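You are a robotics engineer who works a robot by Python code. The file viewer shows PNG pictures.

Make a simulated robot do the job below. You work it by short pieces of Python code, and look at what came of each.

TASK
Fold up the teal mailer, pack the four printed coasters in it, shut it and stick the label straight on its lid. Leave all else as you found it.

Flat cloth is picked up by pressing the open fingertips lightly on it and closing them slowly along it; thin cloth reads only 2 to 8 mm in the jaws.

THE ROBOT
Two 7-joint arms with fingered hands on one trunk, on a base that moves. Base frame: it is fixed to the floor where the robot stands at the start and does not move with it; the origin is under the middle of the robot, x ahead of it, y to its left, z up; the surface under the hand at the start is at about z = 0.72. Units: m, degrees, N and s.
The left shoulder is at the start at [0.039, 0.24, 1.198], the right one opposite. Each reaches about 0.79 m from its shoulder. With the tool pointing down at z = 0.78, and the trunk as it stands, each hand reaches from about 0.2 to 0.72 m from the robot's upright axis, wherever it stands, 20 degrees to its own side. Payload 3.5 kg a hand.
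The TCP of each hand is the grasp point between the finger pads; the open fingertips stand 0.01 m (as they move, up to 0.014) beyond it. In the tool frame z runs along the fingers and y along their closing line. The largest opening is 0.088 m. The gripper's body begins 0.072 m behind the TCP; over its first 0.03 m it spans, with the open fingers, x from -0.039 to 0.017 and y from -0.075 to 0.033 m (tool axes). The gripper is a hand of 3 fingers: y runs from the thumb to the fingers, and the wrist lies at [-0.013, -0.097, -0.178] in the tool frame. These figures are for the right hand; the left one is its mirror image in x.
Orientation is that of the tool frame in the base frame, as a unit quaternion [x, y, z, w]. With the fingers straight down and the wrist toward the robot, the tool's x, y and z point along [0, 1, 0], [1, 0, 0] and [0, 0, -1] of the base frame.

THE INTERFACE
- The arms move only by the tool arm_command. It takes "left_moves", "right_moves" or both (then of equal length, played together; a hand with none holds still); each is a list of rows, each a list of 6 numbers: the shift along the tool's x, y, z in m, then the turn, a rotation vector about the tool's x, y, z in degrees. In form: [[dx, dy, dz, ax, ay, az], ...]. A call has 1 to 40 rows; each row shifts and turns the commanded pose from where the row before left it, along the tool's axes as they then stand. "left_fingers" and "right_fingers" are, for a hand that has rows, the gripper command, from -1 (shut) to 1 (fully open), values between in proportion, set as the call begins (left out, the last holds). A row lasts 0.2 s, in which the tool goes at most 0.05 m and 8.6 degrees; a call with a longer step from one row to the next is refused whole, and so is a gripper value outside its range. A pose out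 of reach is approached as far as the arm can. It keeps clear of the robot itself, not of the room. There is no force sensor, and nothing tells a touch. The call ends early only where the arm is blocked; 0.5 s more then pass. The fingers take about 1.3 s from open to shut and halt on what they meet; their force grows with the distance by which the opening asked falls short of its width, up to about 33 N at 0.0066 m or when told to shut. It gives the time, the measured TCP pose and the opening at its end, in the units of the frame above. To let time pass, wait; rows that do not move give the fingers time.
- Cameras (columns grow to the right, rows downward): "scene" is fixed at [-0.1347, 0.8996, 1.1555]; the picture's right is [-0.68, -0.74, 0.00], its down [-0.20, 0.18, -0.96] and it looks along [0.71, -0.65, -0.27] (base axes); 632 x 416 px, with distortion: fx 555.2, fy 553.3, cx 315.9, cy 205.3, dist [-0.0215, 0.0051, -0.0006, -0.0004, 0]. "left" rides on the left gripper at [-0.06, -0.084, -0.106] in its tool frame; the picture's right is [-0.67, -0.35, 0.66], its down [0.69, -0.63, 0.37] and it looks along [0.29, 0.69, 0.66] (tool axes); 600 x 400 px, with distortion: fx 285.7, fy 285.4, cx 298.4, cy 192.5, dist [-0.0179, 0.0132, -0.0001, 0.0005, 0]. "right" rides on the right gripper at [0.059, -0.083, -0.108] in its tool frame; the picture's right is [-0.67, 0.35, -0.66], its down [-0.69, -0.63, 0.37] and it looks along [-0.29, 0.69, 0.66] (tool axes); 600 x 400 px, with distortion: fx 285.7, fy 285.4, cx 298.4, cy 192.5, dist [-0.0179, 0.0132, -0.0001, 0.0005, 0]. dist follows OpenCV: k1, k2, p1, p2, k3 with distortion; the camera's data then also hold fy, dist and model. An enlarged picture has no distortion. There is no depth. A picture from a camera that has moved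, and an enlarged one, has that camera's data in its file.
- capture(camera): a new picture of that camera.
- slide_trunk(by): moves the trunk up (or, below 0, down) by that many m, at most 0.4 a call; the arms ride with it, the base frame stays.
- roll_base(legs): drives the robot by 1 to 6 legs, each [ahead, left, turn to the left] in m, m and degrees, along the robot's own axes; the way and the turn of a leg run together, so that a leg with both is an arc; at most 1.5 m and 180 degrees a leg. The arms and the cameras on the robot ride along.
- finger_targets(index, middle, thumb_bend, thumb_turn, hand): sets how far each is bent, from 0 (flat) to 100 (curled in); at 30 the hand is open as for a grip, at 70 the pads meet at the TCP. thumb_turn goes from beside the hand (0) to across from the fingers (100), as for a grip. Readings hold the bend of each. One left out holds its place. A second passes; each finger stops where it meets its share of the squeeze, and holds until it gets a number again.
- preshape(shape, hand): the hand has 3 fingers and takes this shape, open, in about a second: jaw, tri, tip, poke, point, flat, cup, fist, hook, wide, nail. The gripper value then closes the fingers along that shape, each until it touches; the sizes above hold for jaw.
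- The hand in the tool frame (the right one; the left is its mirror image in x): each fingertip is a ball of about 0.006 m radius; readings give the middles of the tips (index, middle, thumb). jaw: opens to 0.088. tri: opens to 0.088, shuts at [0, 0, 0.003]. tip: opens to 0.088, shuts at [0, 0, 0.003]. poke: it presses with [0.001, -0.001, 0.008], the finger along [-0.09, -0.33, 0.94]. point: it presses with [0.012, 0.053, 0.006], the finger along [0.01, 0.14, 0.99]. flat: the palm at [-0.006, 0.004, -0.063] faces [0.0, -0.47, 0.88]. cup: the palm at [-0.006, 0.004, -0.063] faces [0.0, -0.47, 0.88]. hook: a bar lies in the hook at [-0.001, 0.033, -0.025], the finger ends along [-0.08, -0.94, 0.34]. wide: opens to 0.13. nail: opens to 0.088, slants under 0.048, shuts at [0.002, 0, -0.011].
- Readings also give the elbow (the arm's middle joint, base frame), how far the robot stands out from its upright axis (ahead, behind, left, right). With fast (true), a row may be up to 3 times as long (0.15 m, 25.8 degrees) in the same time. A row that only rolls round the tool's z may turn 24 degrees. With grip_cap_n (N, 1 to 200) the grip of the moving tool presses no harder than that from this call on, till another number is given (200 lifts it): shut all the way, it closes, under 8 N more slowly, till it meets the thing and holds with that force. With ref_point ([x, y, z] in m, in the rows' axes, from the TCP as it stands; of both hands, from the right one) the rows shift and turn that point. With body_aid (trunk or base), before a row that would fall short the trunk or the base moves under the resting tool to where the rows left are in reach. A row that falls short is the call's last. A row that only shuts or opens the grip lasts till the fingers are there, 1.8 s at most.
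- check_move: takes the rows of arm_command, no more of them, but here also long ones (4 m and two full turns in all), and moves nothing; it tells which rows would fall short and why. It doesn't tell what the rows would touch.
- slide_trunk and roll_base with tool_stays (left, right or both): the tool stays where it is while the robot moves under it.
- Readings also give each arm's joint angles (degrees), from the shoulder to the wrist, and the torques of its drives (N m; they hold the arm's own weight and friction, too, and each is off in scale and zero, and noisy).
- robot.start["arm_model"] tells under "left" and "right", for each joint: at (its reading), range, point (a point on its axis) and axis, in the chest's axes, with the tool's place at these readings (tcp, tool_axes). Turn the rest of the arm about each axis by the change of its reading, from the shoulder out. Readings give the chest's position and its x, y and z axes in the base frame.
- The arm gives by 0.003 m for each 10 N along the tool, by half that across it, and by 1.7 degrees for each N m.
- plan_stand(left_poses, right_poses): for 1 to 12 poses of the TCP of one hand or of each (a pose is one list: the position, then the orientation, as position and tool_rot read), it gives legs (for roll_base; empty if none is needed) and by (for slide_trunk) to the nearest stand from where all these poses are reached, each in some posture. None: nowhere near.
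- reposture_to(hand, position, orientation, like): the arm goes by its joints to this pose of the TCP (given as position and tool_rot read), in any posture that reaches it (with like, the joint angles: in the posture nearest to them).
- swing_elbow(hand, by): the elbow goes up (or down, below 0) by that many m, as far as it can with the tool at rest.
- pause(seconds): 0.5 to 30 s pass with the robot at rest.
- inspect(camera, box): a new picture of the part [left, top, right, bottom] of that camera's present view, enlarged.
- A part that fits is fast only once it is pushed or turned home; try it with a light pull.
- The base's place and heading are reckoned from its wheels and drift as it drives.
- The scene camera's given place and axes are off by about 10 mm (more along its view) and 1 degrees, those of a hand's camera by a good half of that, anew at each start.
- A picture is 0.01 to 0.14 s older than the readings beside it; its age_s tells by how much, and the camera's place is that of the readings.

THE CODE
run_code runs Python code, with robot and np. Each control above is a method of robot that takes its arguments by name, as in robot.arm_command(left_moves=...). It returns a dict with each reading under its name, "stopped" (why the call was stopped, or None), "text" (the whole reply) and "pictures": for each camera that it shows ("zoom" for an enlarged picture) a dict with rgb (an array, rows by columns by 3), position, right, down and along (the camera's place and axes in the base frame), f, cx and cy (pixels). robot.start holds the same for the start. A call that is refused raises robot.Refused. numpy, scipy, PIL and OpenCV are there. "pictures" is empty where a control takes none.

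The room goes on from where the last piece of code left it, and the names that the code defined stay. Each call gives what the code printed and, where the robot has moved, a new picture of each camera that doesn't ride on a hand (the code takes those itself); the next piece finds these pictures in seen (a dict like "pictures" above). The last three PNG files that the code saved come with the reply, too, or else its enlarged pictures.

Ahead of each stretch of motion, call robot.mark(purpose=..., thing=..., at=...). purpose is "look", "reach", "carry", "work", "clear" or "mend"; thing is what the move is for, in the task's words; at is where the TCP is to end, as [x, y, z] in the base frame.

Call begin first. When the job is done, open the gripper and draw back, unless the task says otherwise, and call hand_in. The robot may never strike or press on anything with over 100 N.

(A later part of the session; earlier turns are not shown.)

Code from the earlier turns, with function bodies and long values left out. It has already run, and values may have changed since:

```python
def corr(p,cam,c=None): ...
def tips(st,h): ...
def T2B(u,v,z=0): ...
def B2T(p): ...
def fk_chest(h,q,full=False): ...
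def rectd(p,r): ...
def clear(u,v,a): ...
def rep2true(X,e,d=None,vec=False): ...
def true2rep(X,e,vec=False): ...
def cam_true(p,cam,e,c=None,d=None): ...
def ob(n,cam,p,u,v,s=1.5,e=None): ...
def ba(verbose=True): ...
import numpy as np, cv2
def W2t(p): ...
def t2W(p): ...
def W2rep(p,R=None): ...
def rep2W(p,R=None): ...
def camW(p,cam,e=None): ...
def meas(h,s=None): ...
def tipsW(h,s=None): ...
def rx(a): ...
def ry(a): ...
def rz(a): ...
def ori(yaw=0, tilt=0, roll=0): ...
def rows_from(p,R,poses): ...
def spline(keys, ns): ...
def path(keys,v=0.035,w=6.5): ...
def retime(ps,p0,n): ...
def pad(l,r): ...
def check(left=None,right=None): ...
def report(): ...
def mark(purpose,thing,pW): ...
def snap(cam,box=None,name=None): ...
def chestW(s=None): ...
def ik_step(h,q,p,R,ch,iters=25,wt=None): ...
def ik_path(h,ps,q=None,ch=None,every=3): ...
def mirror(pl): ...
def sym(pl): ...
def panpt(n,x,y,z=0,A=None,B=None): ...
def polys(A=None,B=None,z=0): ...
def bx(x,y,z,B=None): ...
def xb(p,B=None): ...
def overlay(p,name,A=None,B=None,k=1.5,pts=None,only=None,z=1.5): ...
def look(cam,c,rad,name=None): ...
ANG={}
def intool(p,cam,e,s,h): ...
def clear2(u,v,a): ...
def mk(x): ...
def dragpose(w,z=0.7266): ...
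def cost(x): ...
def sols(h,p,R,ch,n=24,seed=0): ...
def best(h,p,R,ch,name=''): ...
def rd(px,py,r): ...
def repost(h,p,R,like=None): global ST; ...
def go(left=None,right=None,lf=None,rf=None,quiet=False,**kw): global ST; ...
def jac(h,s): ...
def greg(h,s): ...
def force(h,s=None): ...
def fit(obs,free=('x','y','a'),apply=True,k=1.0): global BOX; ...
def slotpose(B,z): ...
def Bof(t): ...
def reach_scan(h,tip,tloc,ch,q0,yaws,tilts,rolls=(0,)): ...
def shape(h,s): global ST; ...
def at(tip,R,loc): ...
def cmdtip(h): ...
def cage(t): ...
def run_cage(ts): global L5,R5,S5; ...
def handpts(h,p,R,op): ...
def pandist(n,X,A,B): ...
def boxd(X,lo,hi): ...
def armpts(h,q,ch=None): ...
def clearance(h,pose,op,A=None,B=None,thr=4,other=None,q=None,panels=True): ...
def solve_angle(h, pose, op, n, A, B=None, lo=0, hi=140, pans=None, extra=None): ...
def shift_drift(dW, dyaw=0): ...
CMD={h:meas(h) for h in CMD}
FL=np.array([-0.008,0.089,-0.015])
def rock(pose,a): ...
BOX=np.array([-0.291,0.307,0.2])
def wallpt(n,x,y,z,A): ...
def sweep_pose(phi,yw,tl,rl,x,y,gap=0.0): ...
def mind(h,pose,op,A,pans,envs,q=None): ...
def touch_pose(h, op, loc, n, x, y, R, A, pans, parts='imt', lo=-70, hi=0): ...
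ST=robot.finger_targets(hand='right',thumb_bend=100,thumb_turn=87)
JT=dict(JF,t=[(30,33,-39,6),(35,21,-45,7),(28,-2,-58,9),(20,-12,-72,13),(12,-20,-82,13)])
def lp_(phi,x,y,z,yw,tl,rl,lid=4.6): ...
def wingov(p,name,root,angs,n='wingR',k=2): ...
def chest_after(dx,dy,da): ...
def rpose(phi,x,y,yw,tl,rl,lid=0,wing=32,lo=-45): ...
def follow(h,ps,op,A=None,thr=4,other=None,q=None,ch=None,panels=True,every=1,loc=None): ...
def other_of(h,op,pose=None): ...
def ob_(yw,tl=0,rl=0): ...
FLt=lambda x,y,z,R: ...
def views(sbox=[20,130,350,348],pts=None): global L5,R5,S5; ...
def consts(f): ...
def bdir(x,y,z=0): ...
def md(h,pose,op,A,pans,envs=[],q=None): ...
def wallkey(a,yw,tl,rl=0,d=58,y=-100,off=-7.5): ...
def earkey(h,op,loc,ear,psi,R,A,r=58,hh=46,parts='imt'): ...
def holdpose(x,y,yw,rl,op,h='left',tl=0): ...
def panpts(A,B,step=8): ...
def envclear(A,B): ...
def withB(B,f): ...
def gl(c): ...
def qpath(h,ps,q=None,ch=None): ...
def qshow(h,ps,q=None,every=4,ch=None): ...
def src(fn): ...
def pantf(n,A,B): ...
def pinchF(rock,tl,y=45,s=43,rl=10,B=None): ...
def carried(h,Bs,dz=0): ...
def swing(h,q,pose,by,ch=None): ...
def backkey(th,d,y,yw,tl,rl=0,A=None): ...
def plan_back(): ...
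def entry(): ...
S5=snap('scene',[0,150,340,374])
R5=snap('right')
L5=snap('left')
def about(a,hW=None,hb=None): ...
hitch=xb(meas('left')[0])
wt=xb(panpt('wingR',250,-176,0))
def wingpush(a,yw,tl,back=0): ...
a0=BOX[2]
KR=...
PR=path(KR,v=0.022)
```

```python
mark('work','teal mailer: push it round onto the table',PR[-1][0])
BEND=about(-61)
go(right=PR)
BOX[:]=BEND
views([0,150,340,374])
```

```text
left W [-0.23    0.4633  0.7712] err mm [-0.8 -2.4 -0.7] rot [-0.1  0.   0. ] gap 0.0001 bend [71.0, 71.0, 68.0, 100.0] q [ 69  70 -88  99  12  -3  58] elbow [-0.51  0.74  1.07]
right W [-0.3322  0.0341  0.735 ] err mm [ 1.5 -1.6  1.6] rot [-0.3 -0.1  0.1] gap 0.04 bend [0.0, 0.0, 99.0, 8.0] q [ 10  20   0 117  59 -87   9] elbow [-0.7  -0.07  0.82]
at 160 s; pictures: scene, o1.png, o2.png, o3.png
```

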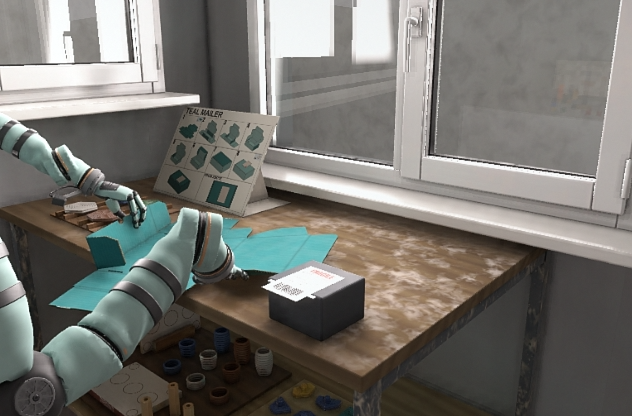

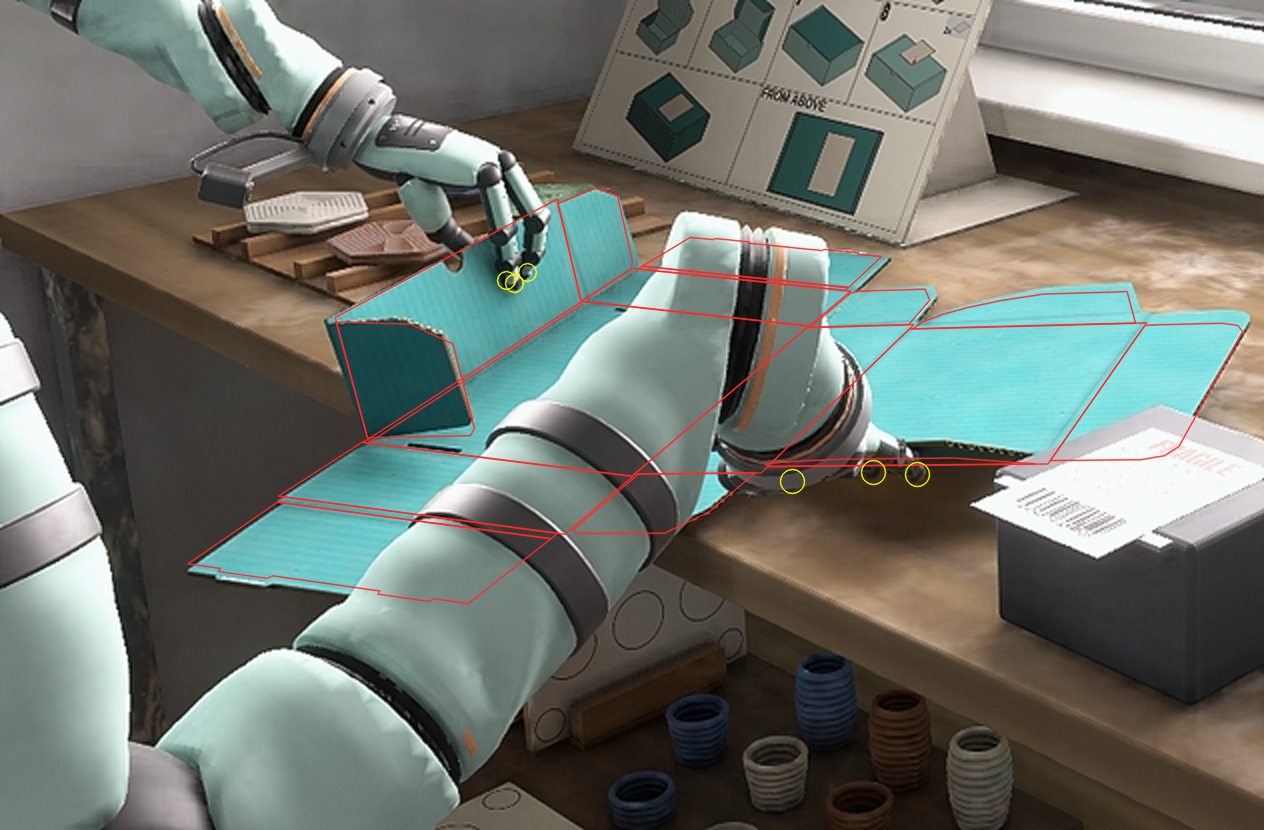

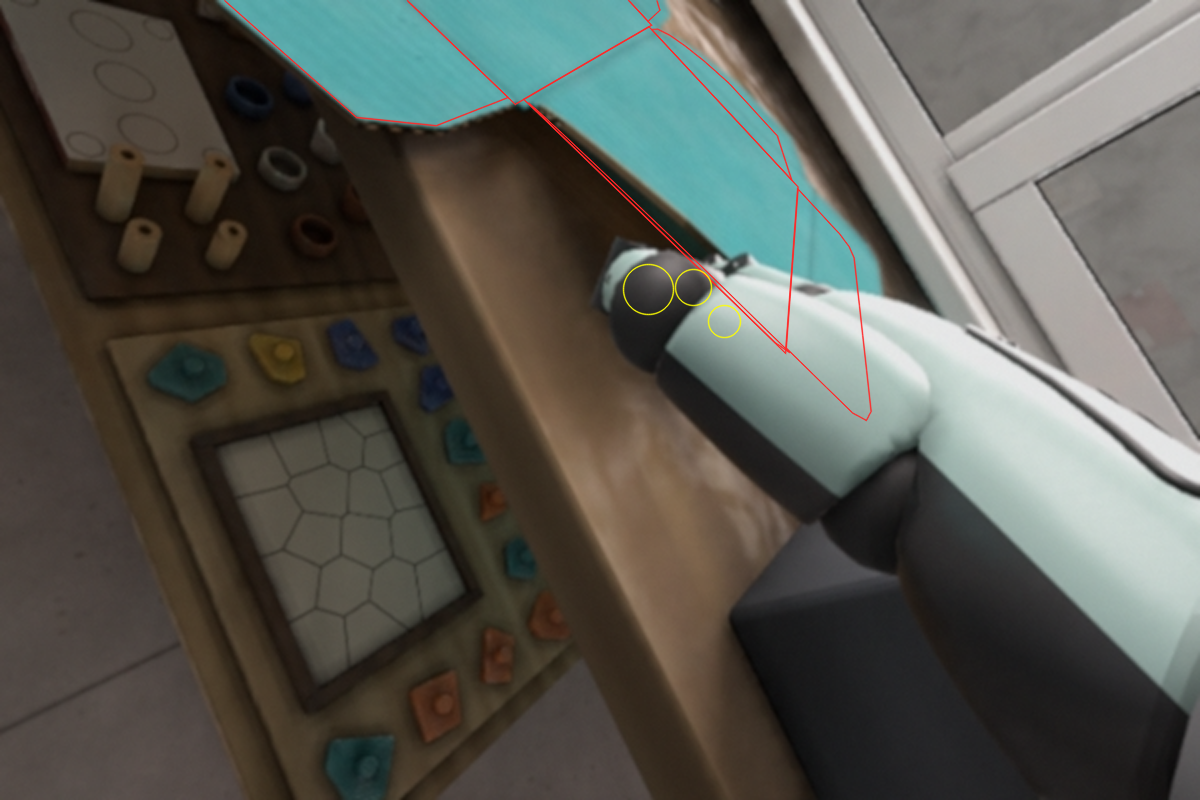

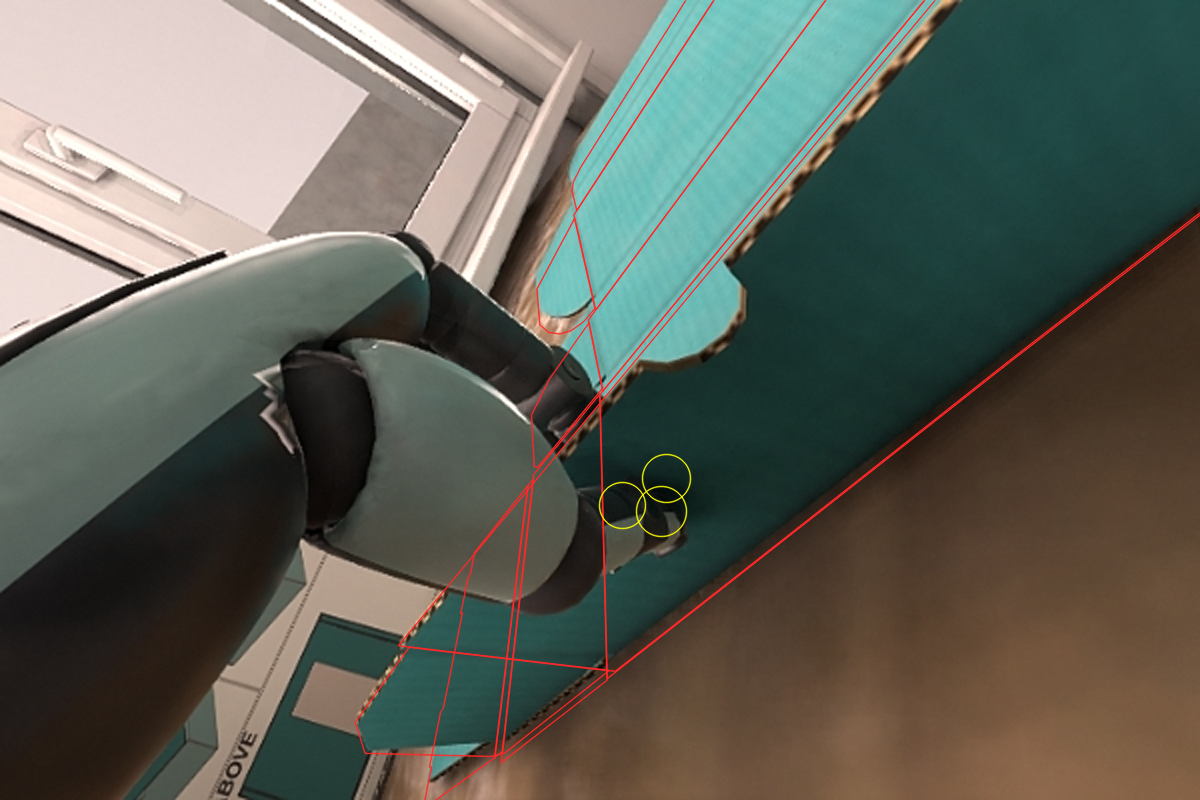

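```python
print(fit([(S5,'inL',(73.5,274,1.5),(890,257)),(S5,'earBL',(134,195,1.5),(933,286)),(S5,'wingL',(279,176,1.5),(1131,284)),(S5,'front',(-152,-120,0),(328,321)),(S5,'base',(-79.5,-123,1.5),(366,439)),(S5,'sideR',(-80,-196,1.5),(279,499)),(S5,'inR',(-73.5,-274,1.5),(187,569)),(S5,'earFL',(-134,195,0),(617,195)),(S5,'lid',(307,-111.5,1.5),(1048,455)),(L5,'earFL',(-134,195,0),(366,750)),(L5,'inL',(-73.5,274,0),(431,779)),(R5,'earBR',(134,-195,1.5),(358,120))],free=('x','y','a','rock','front','back'),k=2))
print(xb(meas('left')[0]),envclear(ANG,BOX),[np.round(xb(t)) for t in tipsW('right')])
HP=holdpose(-25,16,42,-22,1.0,tl=2.5)[0]
pL,RL=CMD['left']
KL=[(pL,RL),(pL-RL.apply([0,0,0.025]),RL),(bx(-84,42,100),ob_(18,14,2)),(bx(-46,30,104),ob_(33,6,-13)),(HP[0]+bdir(5,6,58),HP[1]),(HP[0]+bdir(2,2,18),HP[1]),HP]
PL=path(KL,v=0.028)
AL=[dict(ANG,rock=float(np.clip((p[0][2]-HP[0][2])*1000/2.4,0,3))) for p in PL]
ql=follow('left',PL,1.0,A=AL,thr=9,every=1)
```

```text
{'x': -230.9, 'y': 365.5, 'a': -61.8, 'rock': 2.1, 'front': 72.9, 'back': 10.3} res mm [[1.0, 1.2], [0.0, 1.9], [2.2, -0.2], [-1.9, -1.0], [0.1, 2.2], [0.5, -1.4], [0.1, -2.5], [0.2, 1.1], [0.1, -0.9], [1.6, -1.4], [-0.6, 3.2], [-1.0, 1.1]]
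({'pitch': 0, 'back': np.float64(10.256262338637661), 'lid': 0, 'front': np.float64(72.87290821817739), 'wingR': np.float64(25.328757300903657), 'earFR': 82, 'rock': np.float64(2.0586543902365104), 'rollL': 0, 'rollR': 0}, array([ -0.23087419,   0.36548445, -61.80224483]))
[-85.82787471  47.02853923  50.6       ] disp-tuck:25 rack-inL:53 card-inL:28 minX -0.507 [array([ 233., -168.,   42.]), array([ 252., -158.,   39.]), array([ 212., -216.,   56.])]
0 [-95  43  75] [ 73  73 -90 103  13  -3  59]  
1 [-91  43  91] [ 81  74 -98 105  19  -6  63]  
2 [-84  42 100] [  90   72 -106  105   28   -9   68]  
3 [-76  40 102] [  94   71 -109  104   33  -10   71]  
4 [-67  37 103] [  97   68 -112  103   38  -11   74]  
5 [-57  34 104] [  99   66 -115  102   43  -11   77]  
6 [-46  30 104] [ 102   63 -117  101   48  -11   80]  
7 [-30  25  92] [  99   61 -115   98   52  -11   84]  
8 [-20  22  71] [  94   58 -111   95   51  -12   87]  
9 [-21  21  51] [  89   57 -108   93   48  -12   87]  
10 [-23  18  31] [  85   56 -105   92   45  -13   87]  
11 [-25  16  13] [  81   55 -103   90   43  -12   87]  t0-base:1 t-table:4 i0-base:6 m0-base:0 m-table:3
at 160 s; pictures: none, as the robot has not moved
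```

```python
HPc=(HP[0]-[0,0,0.009],HP[1])
PL=[CMD['left']]+path(KL+[HPc],v=0.028)
mark('reach','teal mailer: hold its base down',HPc[0])
go(left=PL,lf=1.0)
ANG['rock']=0
print(force('left'),[np.round(xb(t)) for t in tipsW('left')])
views([0,150,340,374])
```

```text
left W [-0.2266  0.3949  0.7315] err mm [ 2.  -0.2  6.8] rot [ 0.1 -0.5  0.2] gap 0.0819 bend [30.0, 30.0, 33.0, 97.0] q [  80   55 -102   90   40  -13   89] elbow [-0.45  0.67  1.07]
right W [-0.3334  0.0338  0.7347] err mm [ 0.3 -2.   1.3] rot [-0.3 -0.1  0.1] gap 0.04 bend [0.0, 0.0, 99.0, 8.0] q [ 10  20   0 117  59 -87   9] elbow [-0.7  -0.07  0.82]
(array([ 0.1,  2. , 21.4]), array([ 2.15, -0.47, -1.35, -0.12, -0.12,  0.13,  0.01])) [array([15., 48., 13.]), array([ 9., 57.,  9.]), array([-60., -18.,   7.])]
at 168 s; pictures: scene, o1.png, o2.png, o3.png
```

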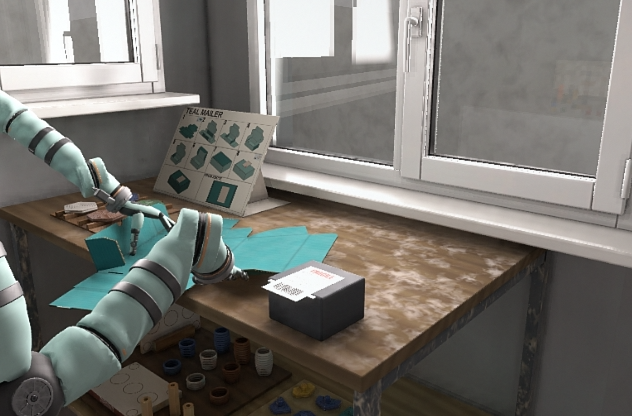

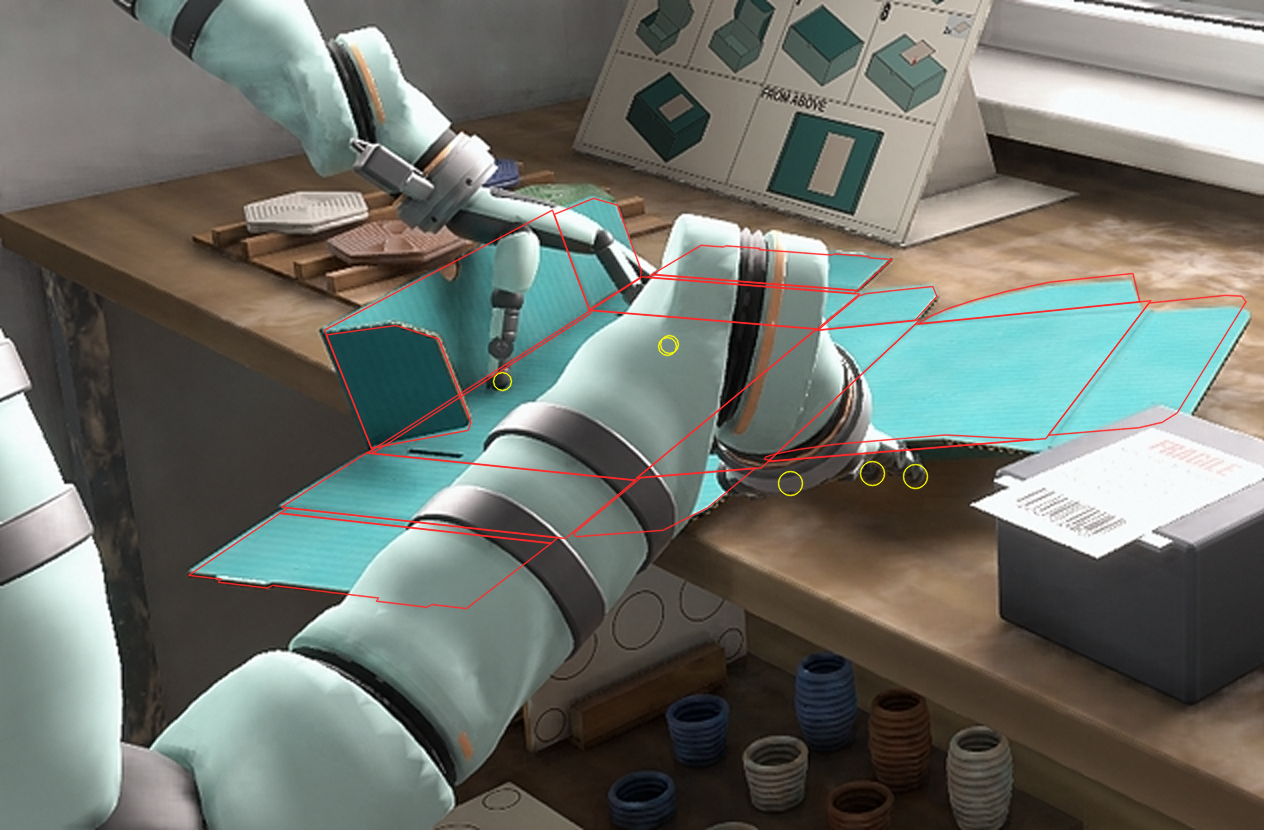

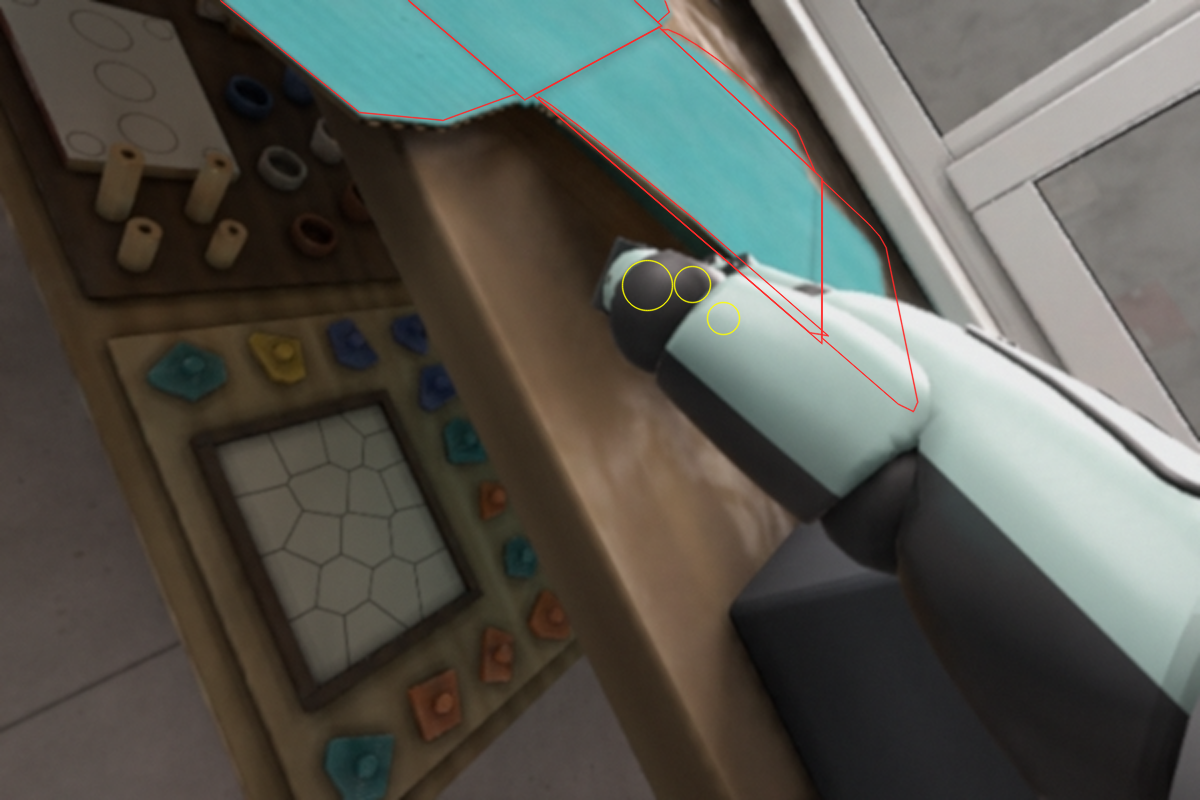

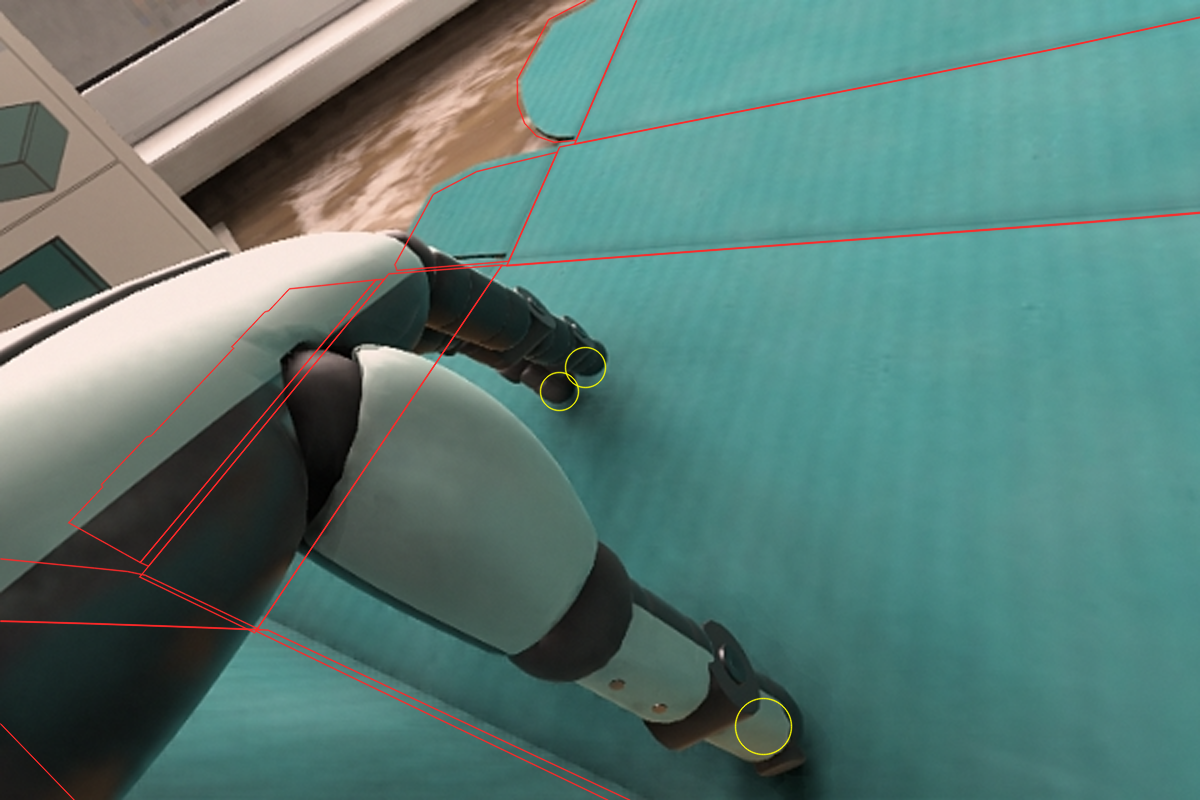

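```python
ANG['back']=8.8
TB=[(20,152,-92,85,27,4),(40,125,-85,98,33,2),(65,100,-75,109,30,0),(90,80,-62,114,20,0),(112,67,-48,112,8,0),(130,61,-36,107,-2,0),(147,58,-30,102,-8,0)]
ks=[backkey(*t) for t in TB]
pre=[FLt(250,-150,22,ob_(86,16,2)),FLt(247,-125,12,ob_(83,22,4)),FLt(245,-98,10.5,ob_(82,23,4))]
oth=other_of('left',1.0)
qr=follow('right',pre+[k[0] for k in ks],JT,A=[ANG]*3+[k[1] for k in ks],loc=FL,thr=10,other=oth)
for a in (120,130,135,140,145): print(a,clearance('left',meas('left'),1.0,A=dict(ANG,back=a),thr=5,q=ST['left_joint angles']))
P1=path([CMD['right']]+pre+[k[0] for k in ks[:3]],v=0.016)
check(right=P1); print(len(P1))
```

```text
0 [ 250 -150   22] [  4  13   1 111  51 -64  -5]  
1 [ 247 -125   12] [  5   9   0 104  47 -51 -11]  t-table:10 i-table:9 m-table:6
2 [245 -98  10] [  9   6   0 100  43 -48 -11]  t-table:7 i3-lid:1 i4-wingR:1 i-table:7 m5-lid:4 m5-wingR:4 m-table:4 palm-wingR:4
3 [229 -92  36] [  9   7  -2 102  46 -46 -14]  i5-lid:-0 i5-wingR:-0 m7-lid:7 m7-wingR:7 palm-wingR:8
4 [187 -85  68] [ 11  17 -10 102  64 -41 -26]  i5-lid:-1 i5-wingR:-1
5 [139 -75  84] [ 16  21 -14 103  70 -49 -24]  i0-lid:-1 i8-wingR:3
6 [ 99 -62  81] [ 23  21 -19 105  65 -65  -8]  t0-wingR:10 i0-back:5 i0-lid:-1
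7 [ 70 -48  70] [ 30  18 -24 106  58 -83  12]  t0-lid:5 t0-wingR:4 i0-back:-0 i0-lid:-1 m0-back:9
8 [ 51 -36  57] [ 36  12 -28 103  56 -98  29]  t0-lid:8 t4-wingR:10 i0-back:-1 i0-lid:-1 m0-back:6
9 [ 36 -30  41] [  39    7  -30   99   53 -106   39]  i0-back:-0 i0-lid:-1 m0-back:3
120 t0-base:-1 t-table:2 i0-base:4 m0-base:-2 m-table:1
130 t0-base:-1 t-table:2 i0-base:4 m0-base:-2 m-table:1
135 t0-base:-1 t-table:2 i0-base:4 m0-base:-2 m-table:1 wrist-lid:2 wrist-tuck:2 cam-lid:4 fore-tuck:-3
140 t0-base:-1 t-table:2 i0-base:4 i17-lid:-5 m0-base:-2 m-table:1 palm-lid:-6 wrist-lid:-17 wrist-tuck:-23 cam-lid:-13 cam-tuck:-1 fore-tuck:-28
145 t0-base:-1 t23-lid:-5 t-table:2 i0-base:4 i15-lid:-8 m0-base:-2 m17-lid:-3 m-table:1 palm-lid:-21 wrist-lid:-32 wrist-tuck:-45 cam-lid:-4 cam-tuck:-2 fore-tuck:-44
every row is in reach
right fingertips at the last pose, as now bent (base frame): [[0.776, 0.396, 0.807], [0.772, 0.375, 0.806], [0.748, 0.442, 0.798]]
16
at 168 s; pictures: scene
```

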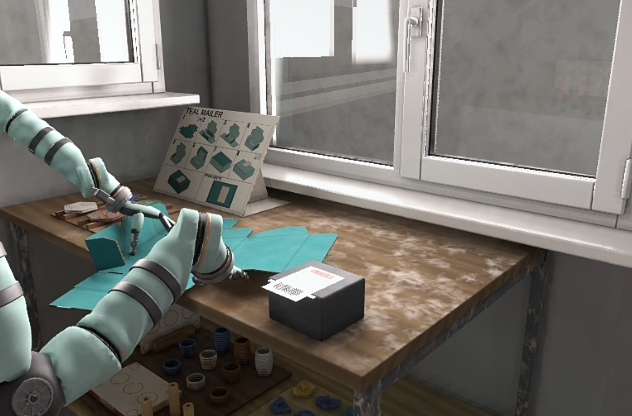

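```python
pL,RL=CMD['left']
mark('work','teal mailer: fold its back wall up',P1[-1][0])
go(left=[(pL-[0,0,0.001],RL),(pL-[0,0,0.002],RL)],right=P1)
ANG['back']=63
print(force('left'),force('right'))
views([0,100,380,350])
```

```text
left W [-0.2269  0.3932  0.7337] err mm [ 1.7 -1.9 11. ] rot [ 0.  -1.4 -0.1] gap 0.0805 bend [30.0, 30.0, 38.0, 97.0] q [  80   55 -101   90   40  -13   89] elbow [-0.46  0.67  1.07]
right W [-0.285   0.1585  0.7486] err mm [-0.6 -3.4  1.4] rot [-0.1  0.  -0.2] gap 0.0408 bend [1.0, 0.0, 98.0, 6.0] q [ 20  33 -25 104  66 -37 -15] elbow [-0.64 -0.12  0.85]
(array([-2.6,  1. , 23.6]), array([ 2.69, -0.64, -1.45, -0.01,  0.05, -0.04,  0.22])) (array([-0.5, -3. ,  1. ]), array([-0.27,  1.64, -0.73, -0.16,  0.09,  0.36, -0.15]))
at 173 s; pictures: scene, o1.png, o2.png, o3.png
```

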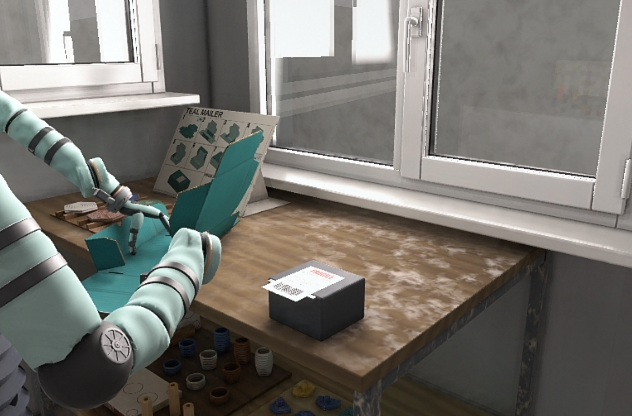

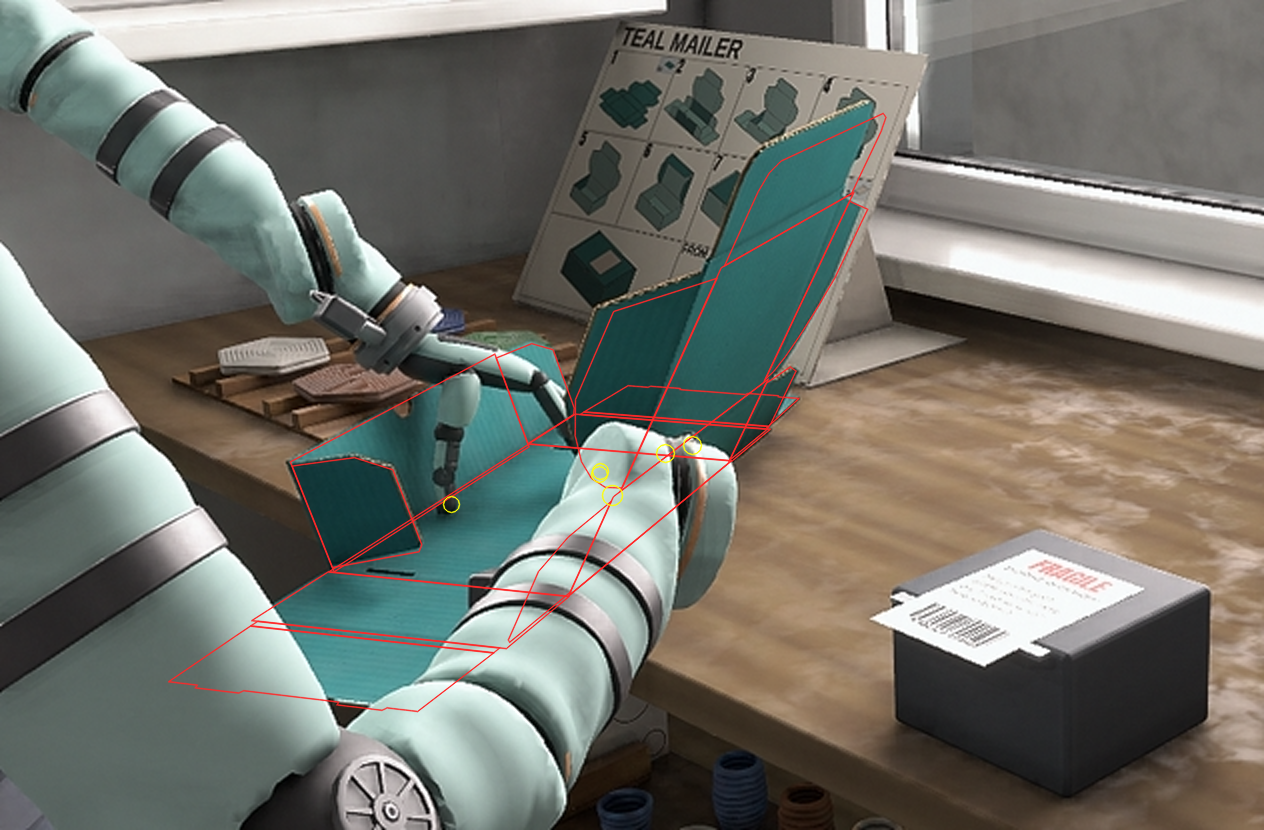

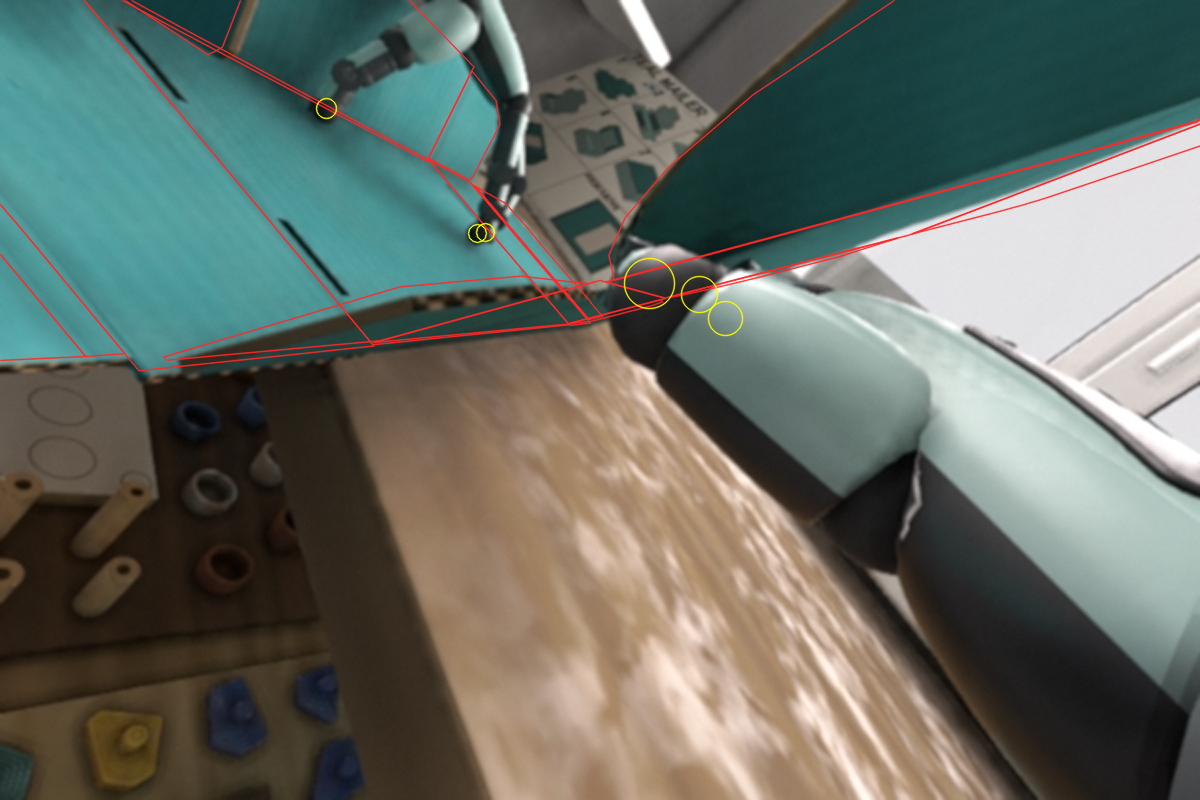

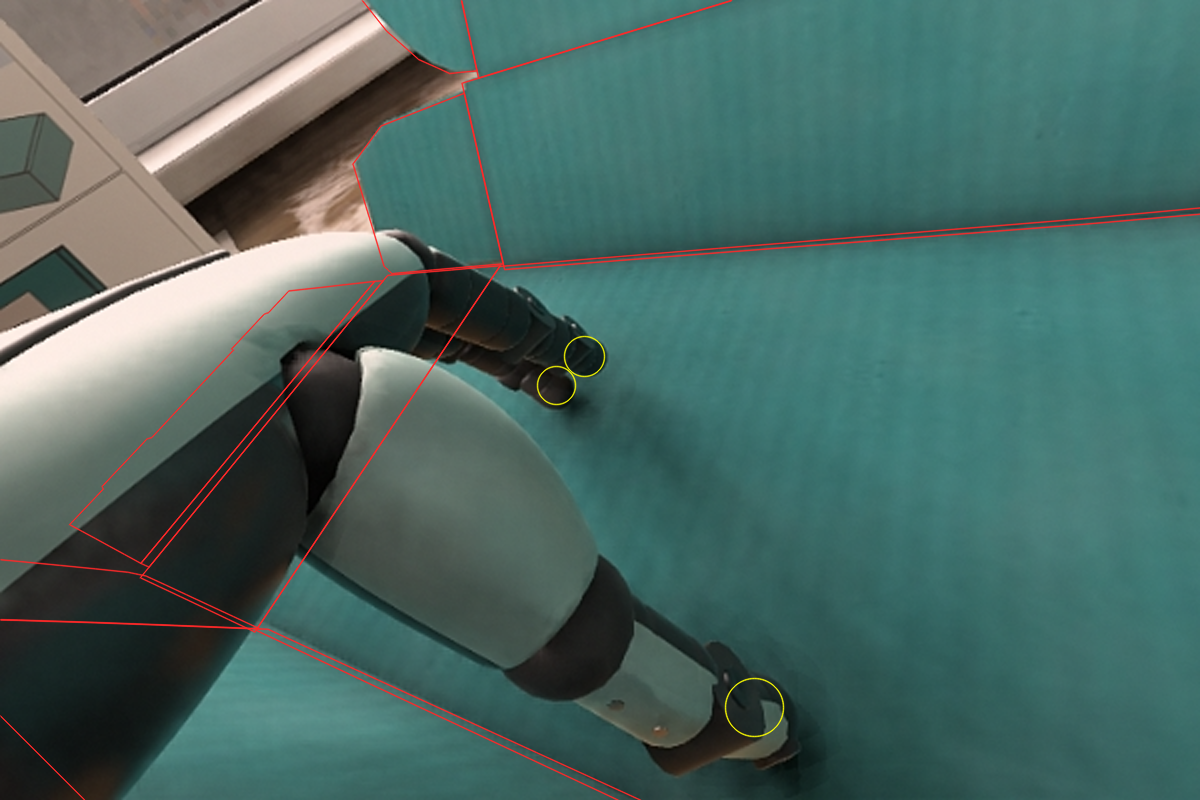

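```python
P2=path([CMD['right']]+[k[0] for k in ks[3:]],v=0.014)
check(right=P2)
mark('work','teal mailer: fold its back wall up',P2[-1][0])
go(right=P2)
ANG['back']=140; ANG['lid']=-5
print(force('left'),force('right'),[np.round(xb(t)) for t in tipsW('right')])
views([0,100,380,350])
```

```text
every row is in reach
right fingertips at the last pose, as now bent (base frame): [[0.887, 0.415, 0.768], [0.882, 0.397, 0.763], [0.871, 0.462, 0.794]]
left W [-0.2266  0.393   0.7338] err mm [ 2.  -2.1 11.1] rot [-0.  -1.1  0.3] gap 0.0795 bend [30.0, 30.0, 38.0, 97.0] q [  80   55 -101   90   40  -14   89] elbow [-0.46  0.67  1.07]
right W [-0.3147  0.2638  0.7623] err mm [-0.4 -3.4  2.7] rot [ 0.4 -0.8 -0.6] gap 0.0431 bend [0.0, 0.0, 97.0, 7.0] q [  44   17  -39  101   58 -100   48] elbow [-0.52 -0.01  0.87]
(array([-2.1,  0.9, 23.1]), array([ 2.12, -0.46, -1.26, -0.08, -0.07,  0.08,  0.01])) (array([-0.4, -7.1, 10.6]), array([ 1.08,  0.45, -1.02,  0.12, -0.07, -0.  , -0.35])) [array([ 29., -40.,  54.]), array([ 41., -31.,  47.]), array([ 11., -90.,  76.])]
at 180 s; pictures: scene, o1.png, o2.png, o3.png
```

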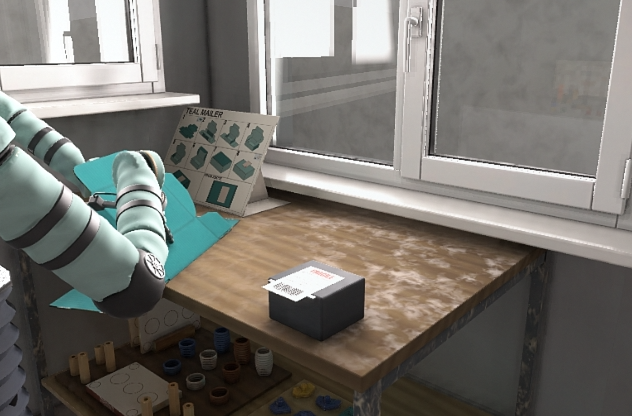

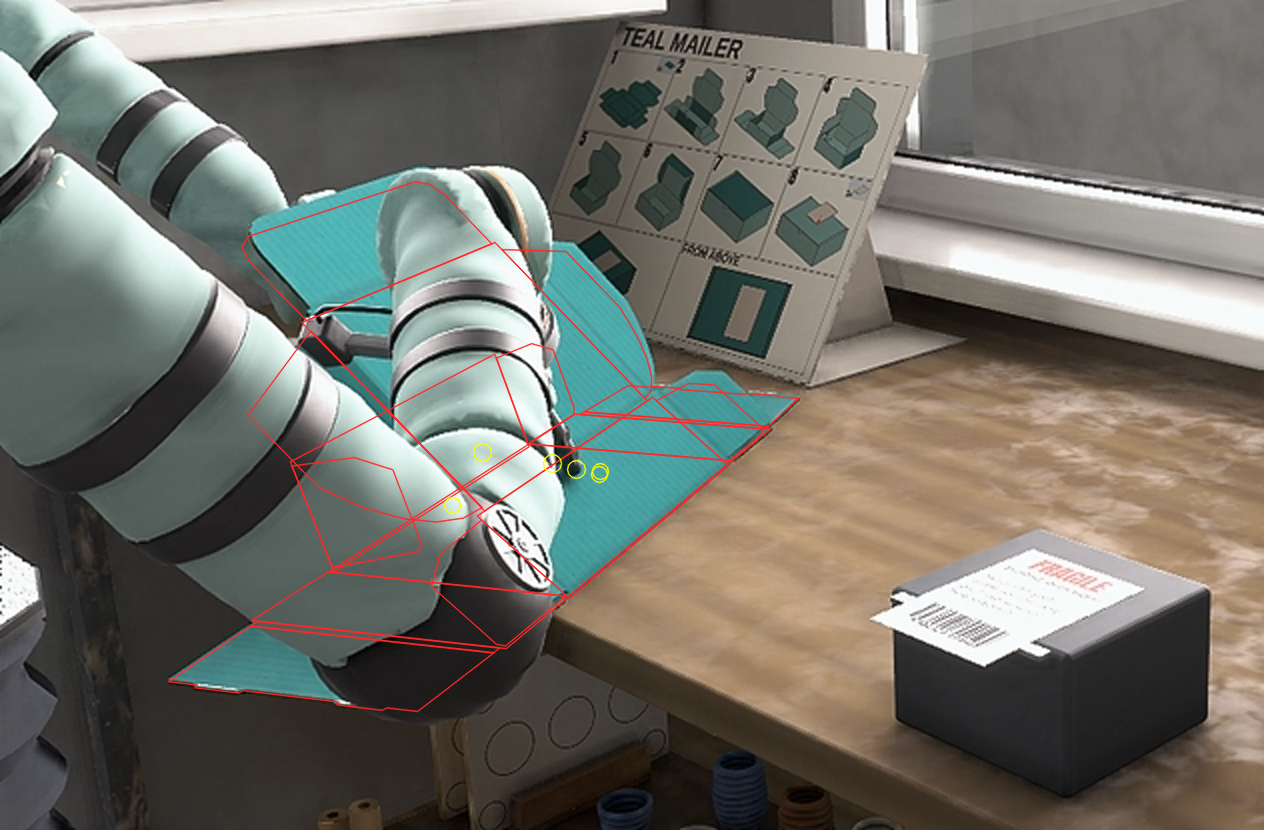

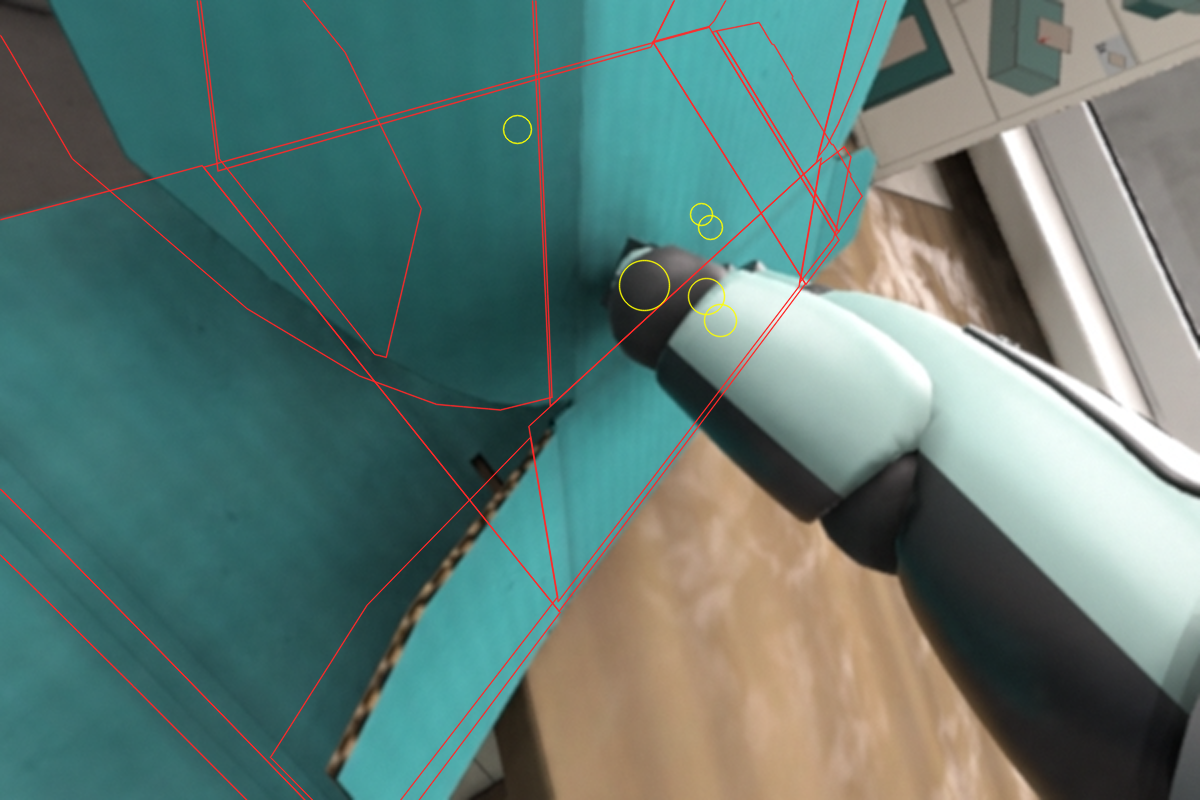

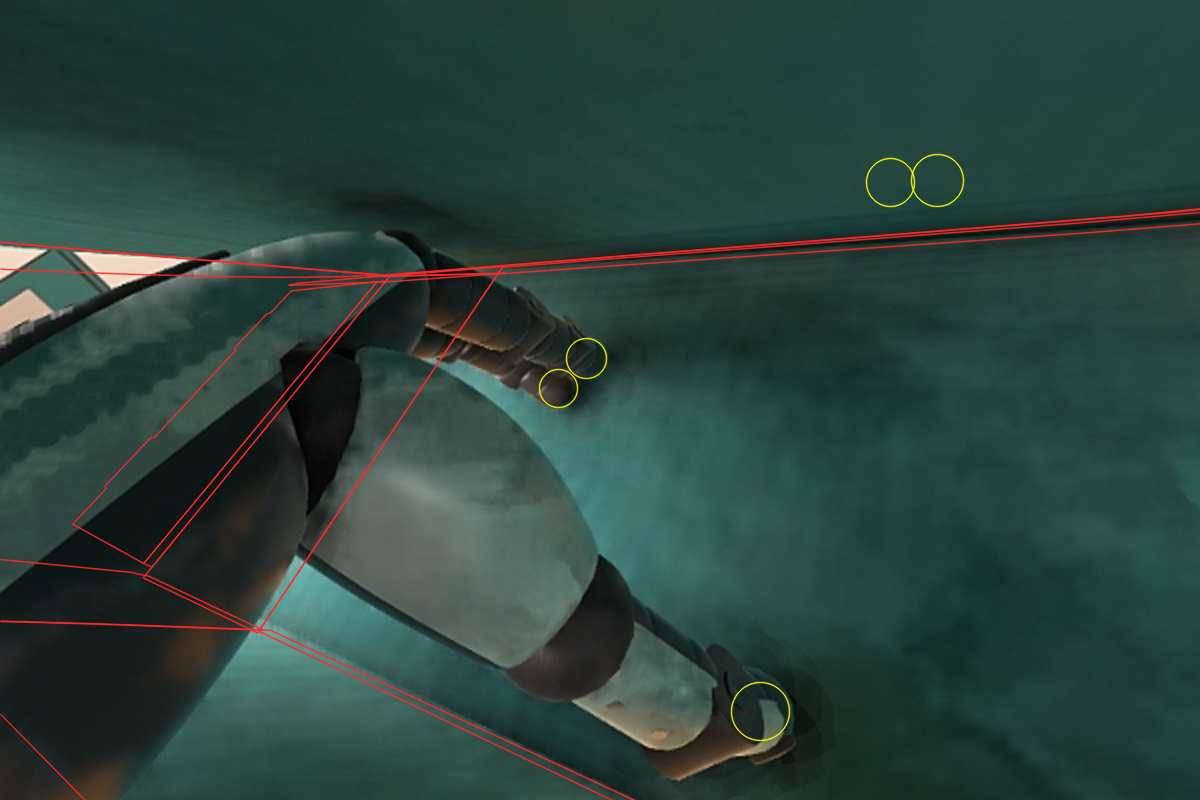

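```python
k153=backkey(154,57,-30,102,-9)[0]
mark('work','teal mailer: crease its back wall',k153[0])
go(right=retime([k153],CMD['right'],2)+[k153]*15)
print(force('right'),[np.round(xb(t)) for t in tipsW('right')])
R5=snap('right'); overlay(R5,'o2.png',k=1.5,A=dict(ANG,back=140,lid=-8))
A0=dict(ANG,back=76,lid=-2)
KE=[];AE=[]
for psi,bk,yw,tl,rl,r,hh in [(5,76,118,24,0,62,42),(35,78,110,25,0,60,42),(70,78,100,26,0,58,42),(105,75,92,26,0,58,40),(130,72,90,26,0,58,38),(152,70,92,26,0,58,36)]:
    A0=dict(ANG,back=bk,lid=-2)
    p,m=earkey('right',JT,FL,'earBR',psi,ob_(yw,tl,rl),A0,r=r,hh=hh); KE.append(p); AE.append(dict(A0,earBR=psi))
KRel=[ks[5][0],ks[4][0],backkey(90,66,-66,114,18)[0],FLt(122,-100,55,ob_(116,22,0)),FLt(126,-150,50,ob_(118,24,0)),(KE[0][0]+bdir(20,0),KE[0][1])]
oth=other_of('left',1.0)
follow('right',KRel[3:]+KE,JT,A=[dict(ANG,back=72,lid=-2)]*3+AE,other=oth,loc=FL,thr=10)
```

```text
left W [-0.2288  0.3935  0.7323] err mm [-0.2 -1.6  9.6] rot [-0.  -1.   0.3] gap 0.0789 bend [30.0, 30.0, 38.0, 97.0] q [  80   55 -101   90   40  -14   89] elbow [-0.46  0.67  1.07]
right W [-0.3157  0.2666  0.7595] err mm [ 0.7 -4.6  6.1] rot [ 1.2 -1.5 -0.8] gap 0.0408 bend [0.0, 0.0, 100.0, 1.0] q [  44   17  -39  100   58 -100   48] elbow [-0.52 -0.01  0.87]
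(array([ 0.9, -9.7, 14.2]), array([ 1.91, -0.1 , -1.22, -0.05, -0.04, -0.11, -0.5 ])) [array([ 27., -39.,  52.]), array([ 40., -30.,  45.]), array([  8., -84.,  78.])]
0 [ 122 -100   55] [ 26  44 -36 104  71 -37 -12]  t2-earBR:9 i0-back:5 i0-earBR:5
1 [ 126 -150   50] [ 19  51 -37 109  79 -29 -25]  
2 [ 117 -183   40] [ 13  53 -36 113  77 -26 -26]  i0-earBR:6
3 [  97 -183   40] [ 12  49 -35 115  70 -29 -20]  i0-earBR:-0 m0-earBR:6
4 [  60 -173   49] [  3  33 -30 121  46 -40  -4]  i0-earBR:0 m0-earBR:-0
5 [  37 -146   53] [ -2  14 -29 120  26 -46   2]  i0-earBR:7 m0-earBR:-1
6 [  34 -112   55] [ -3   0 -28 116  13 -47   5]  m0-earBR:-1
7 [ 45 -88  53] [  1  -3 -26 111  11 -47   6]  m0-earBR:-0
8 [ 60 -72  47] [  6   1 -24 108  17 -46   5]  m0-earBR:-0
at 184 s; pictures: scene, o2.png
```

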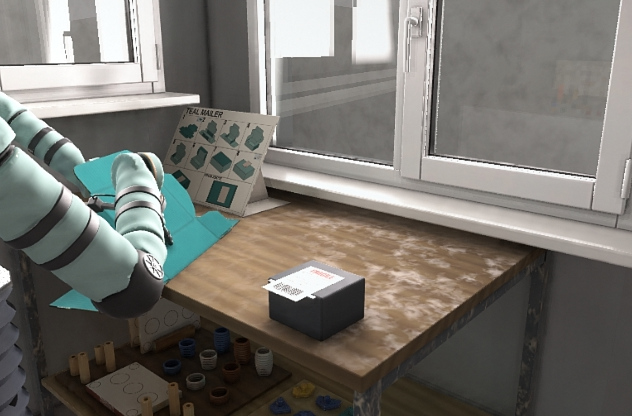

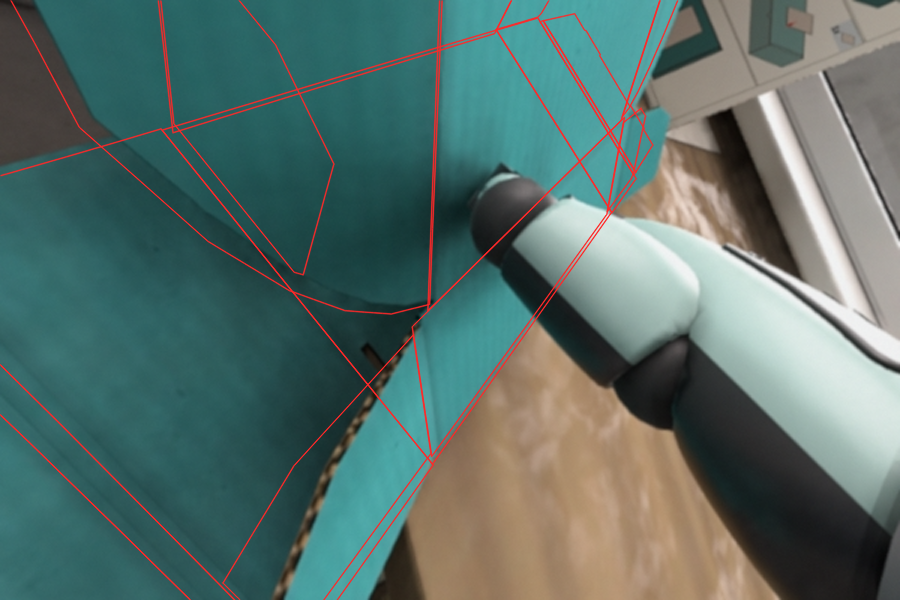

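```python
KRel=[ks[5][0],ks[4][0],backkey(90,66,-66,114,18)[0],FLt(126,-100,55,ob_(116,22,0)),FLt(131,-150,50,ob_(117,24,0)),(KE[0][0]+bdir(28,0),KE[0][1])]
P=path([CMD['right']]+KRel,v=0.024)
mark('reach','teal mailer: right back ear',P[-1][0])
go(right=P)
ANG['back']=76; ANG['lid']=0
views([0,100,380,350])
```

```text
left W [-0.2288  0.3933  0.7322] err mm [-0.2 -1.8  9.5] rot [-0.1 -1.   0.1] gap 0.077 bend [30.0, 30.0, 38.0, 97.0] q [  80   55 -101   90   40  -13   89] elbow [-0.45  0.67  1.07]
right W [-0.3834  0.1084  0.7124] err mm [-1.9 -2.5  1.3] rot [-0.1 -0.3 -0. ] gap 0.0409 bend [0.0, 0.0, 97.0, 1.0] q [  8  47 -26 113  83 -36 -32] elbow [-0.7  -0.19  0.88]
at 188 s; pictures: scene, o1.png, o2.png, o3.png
```

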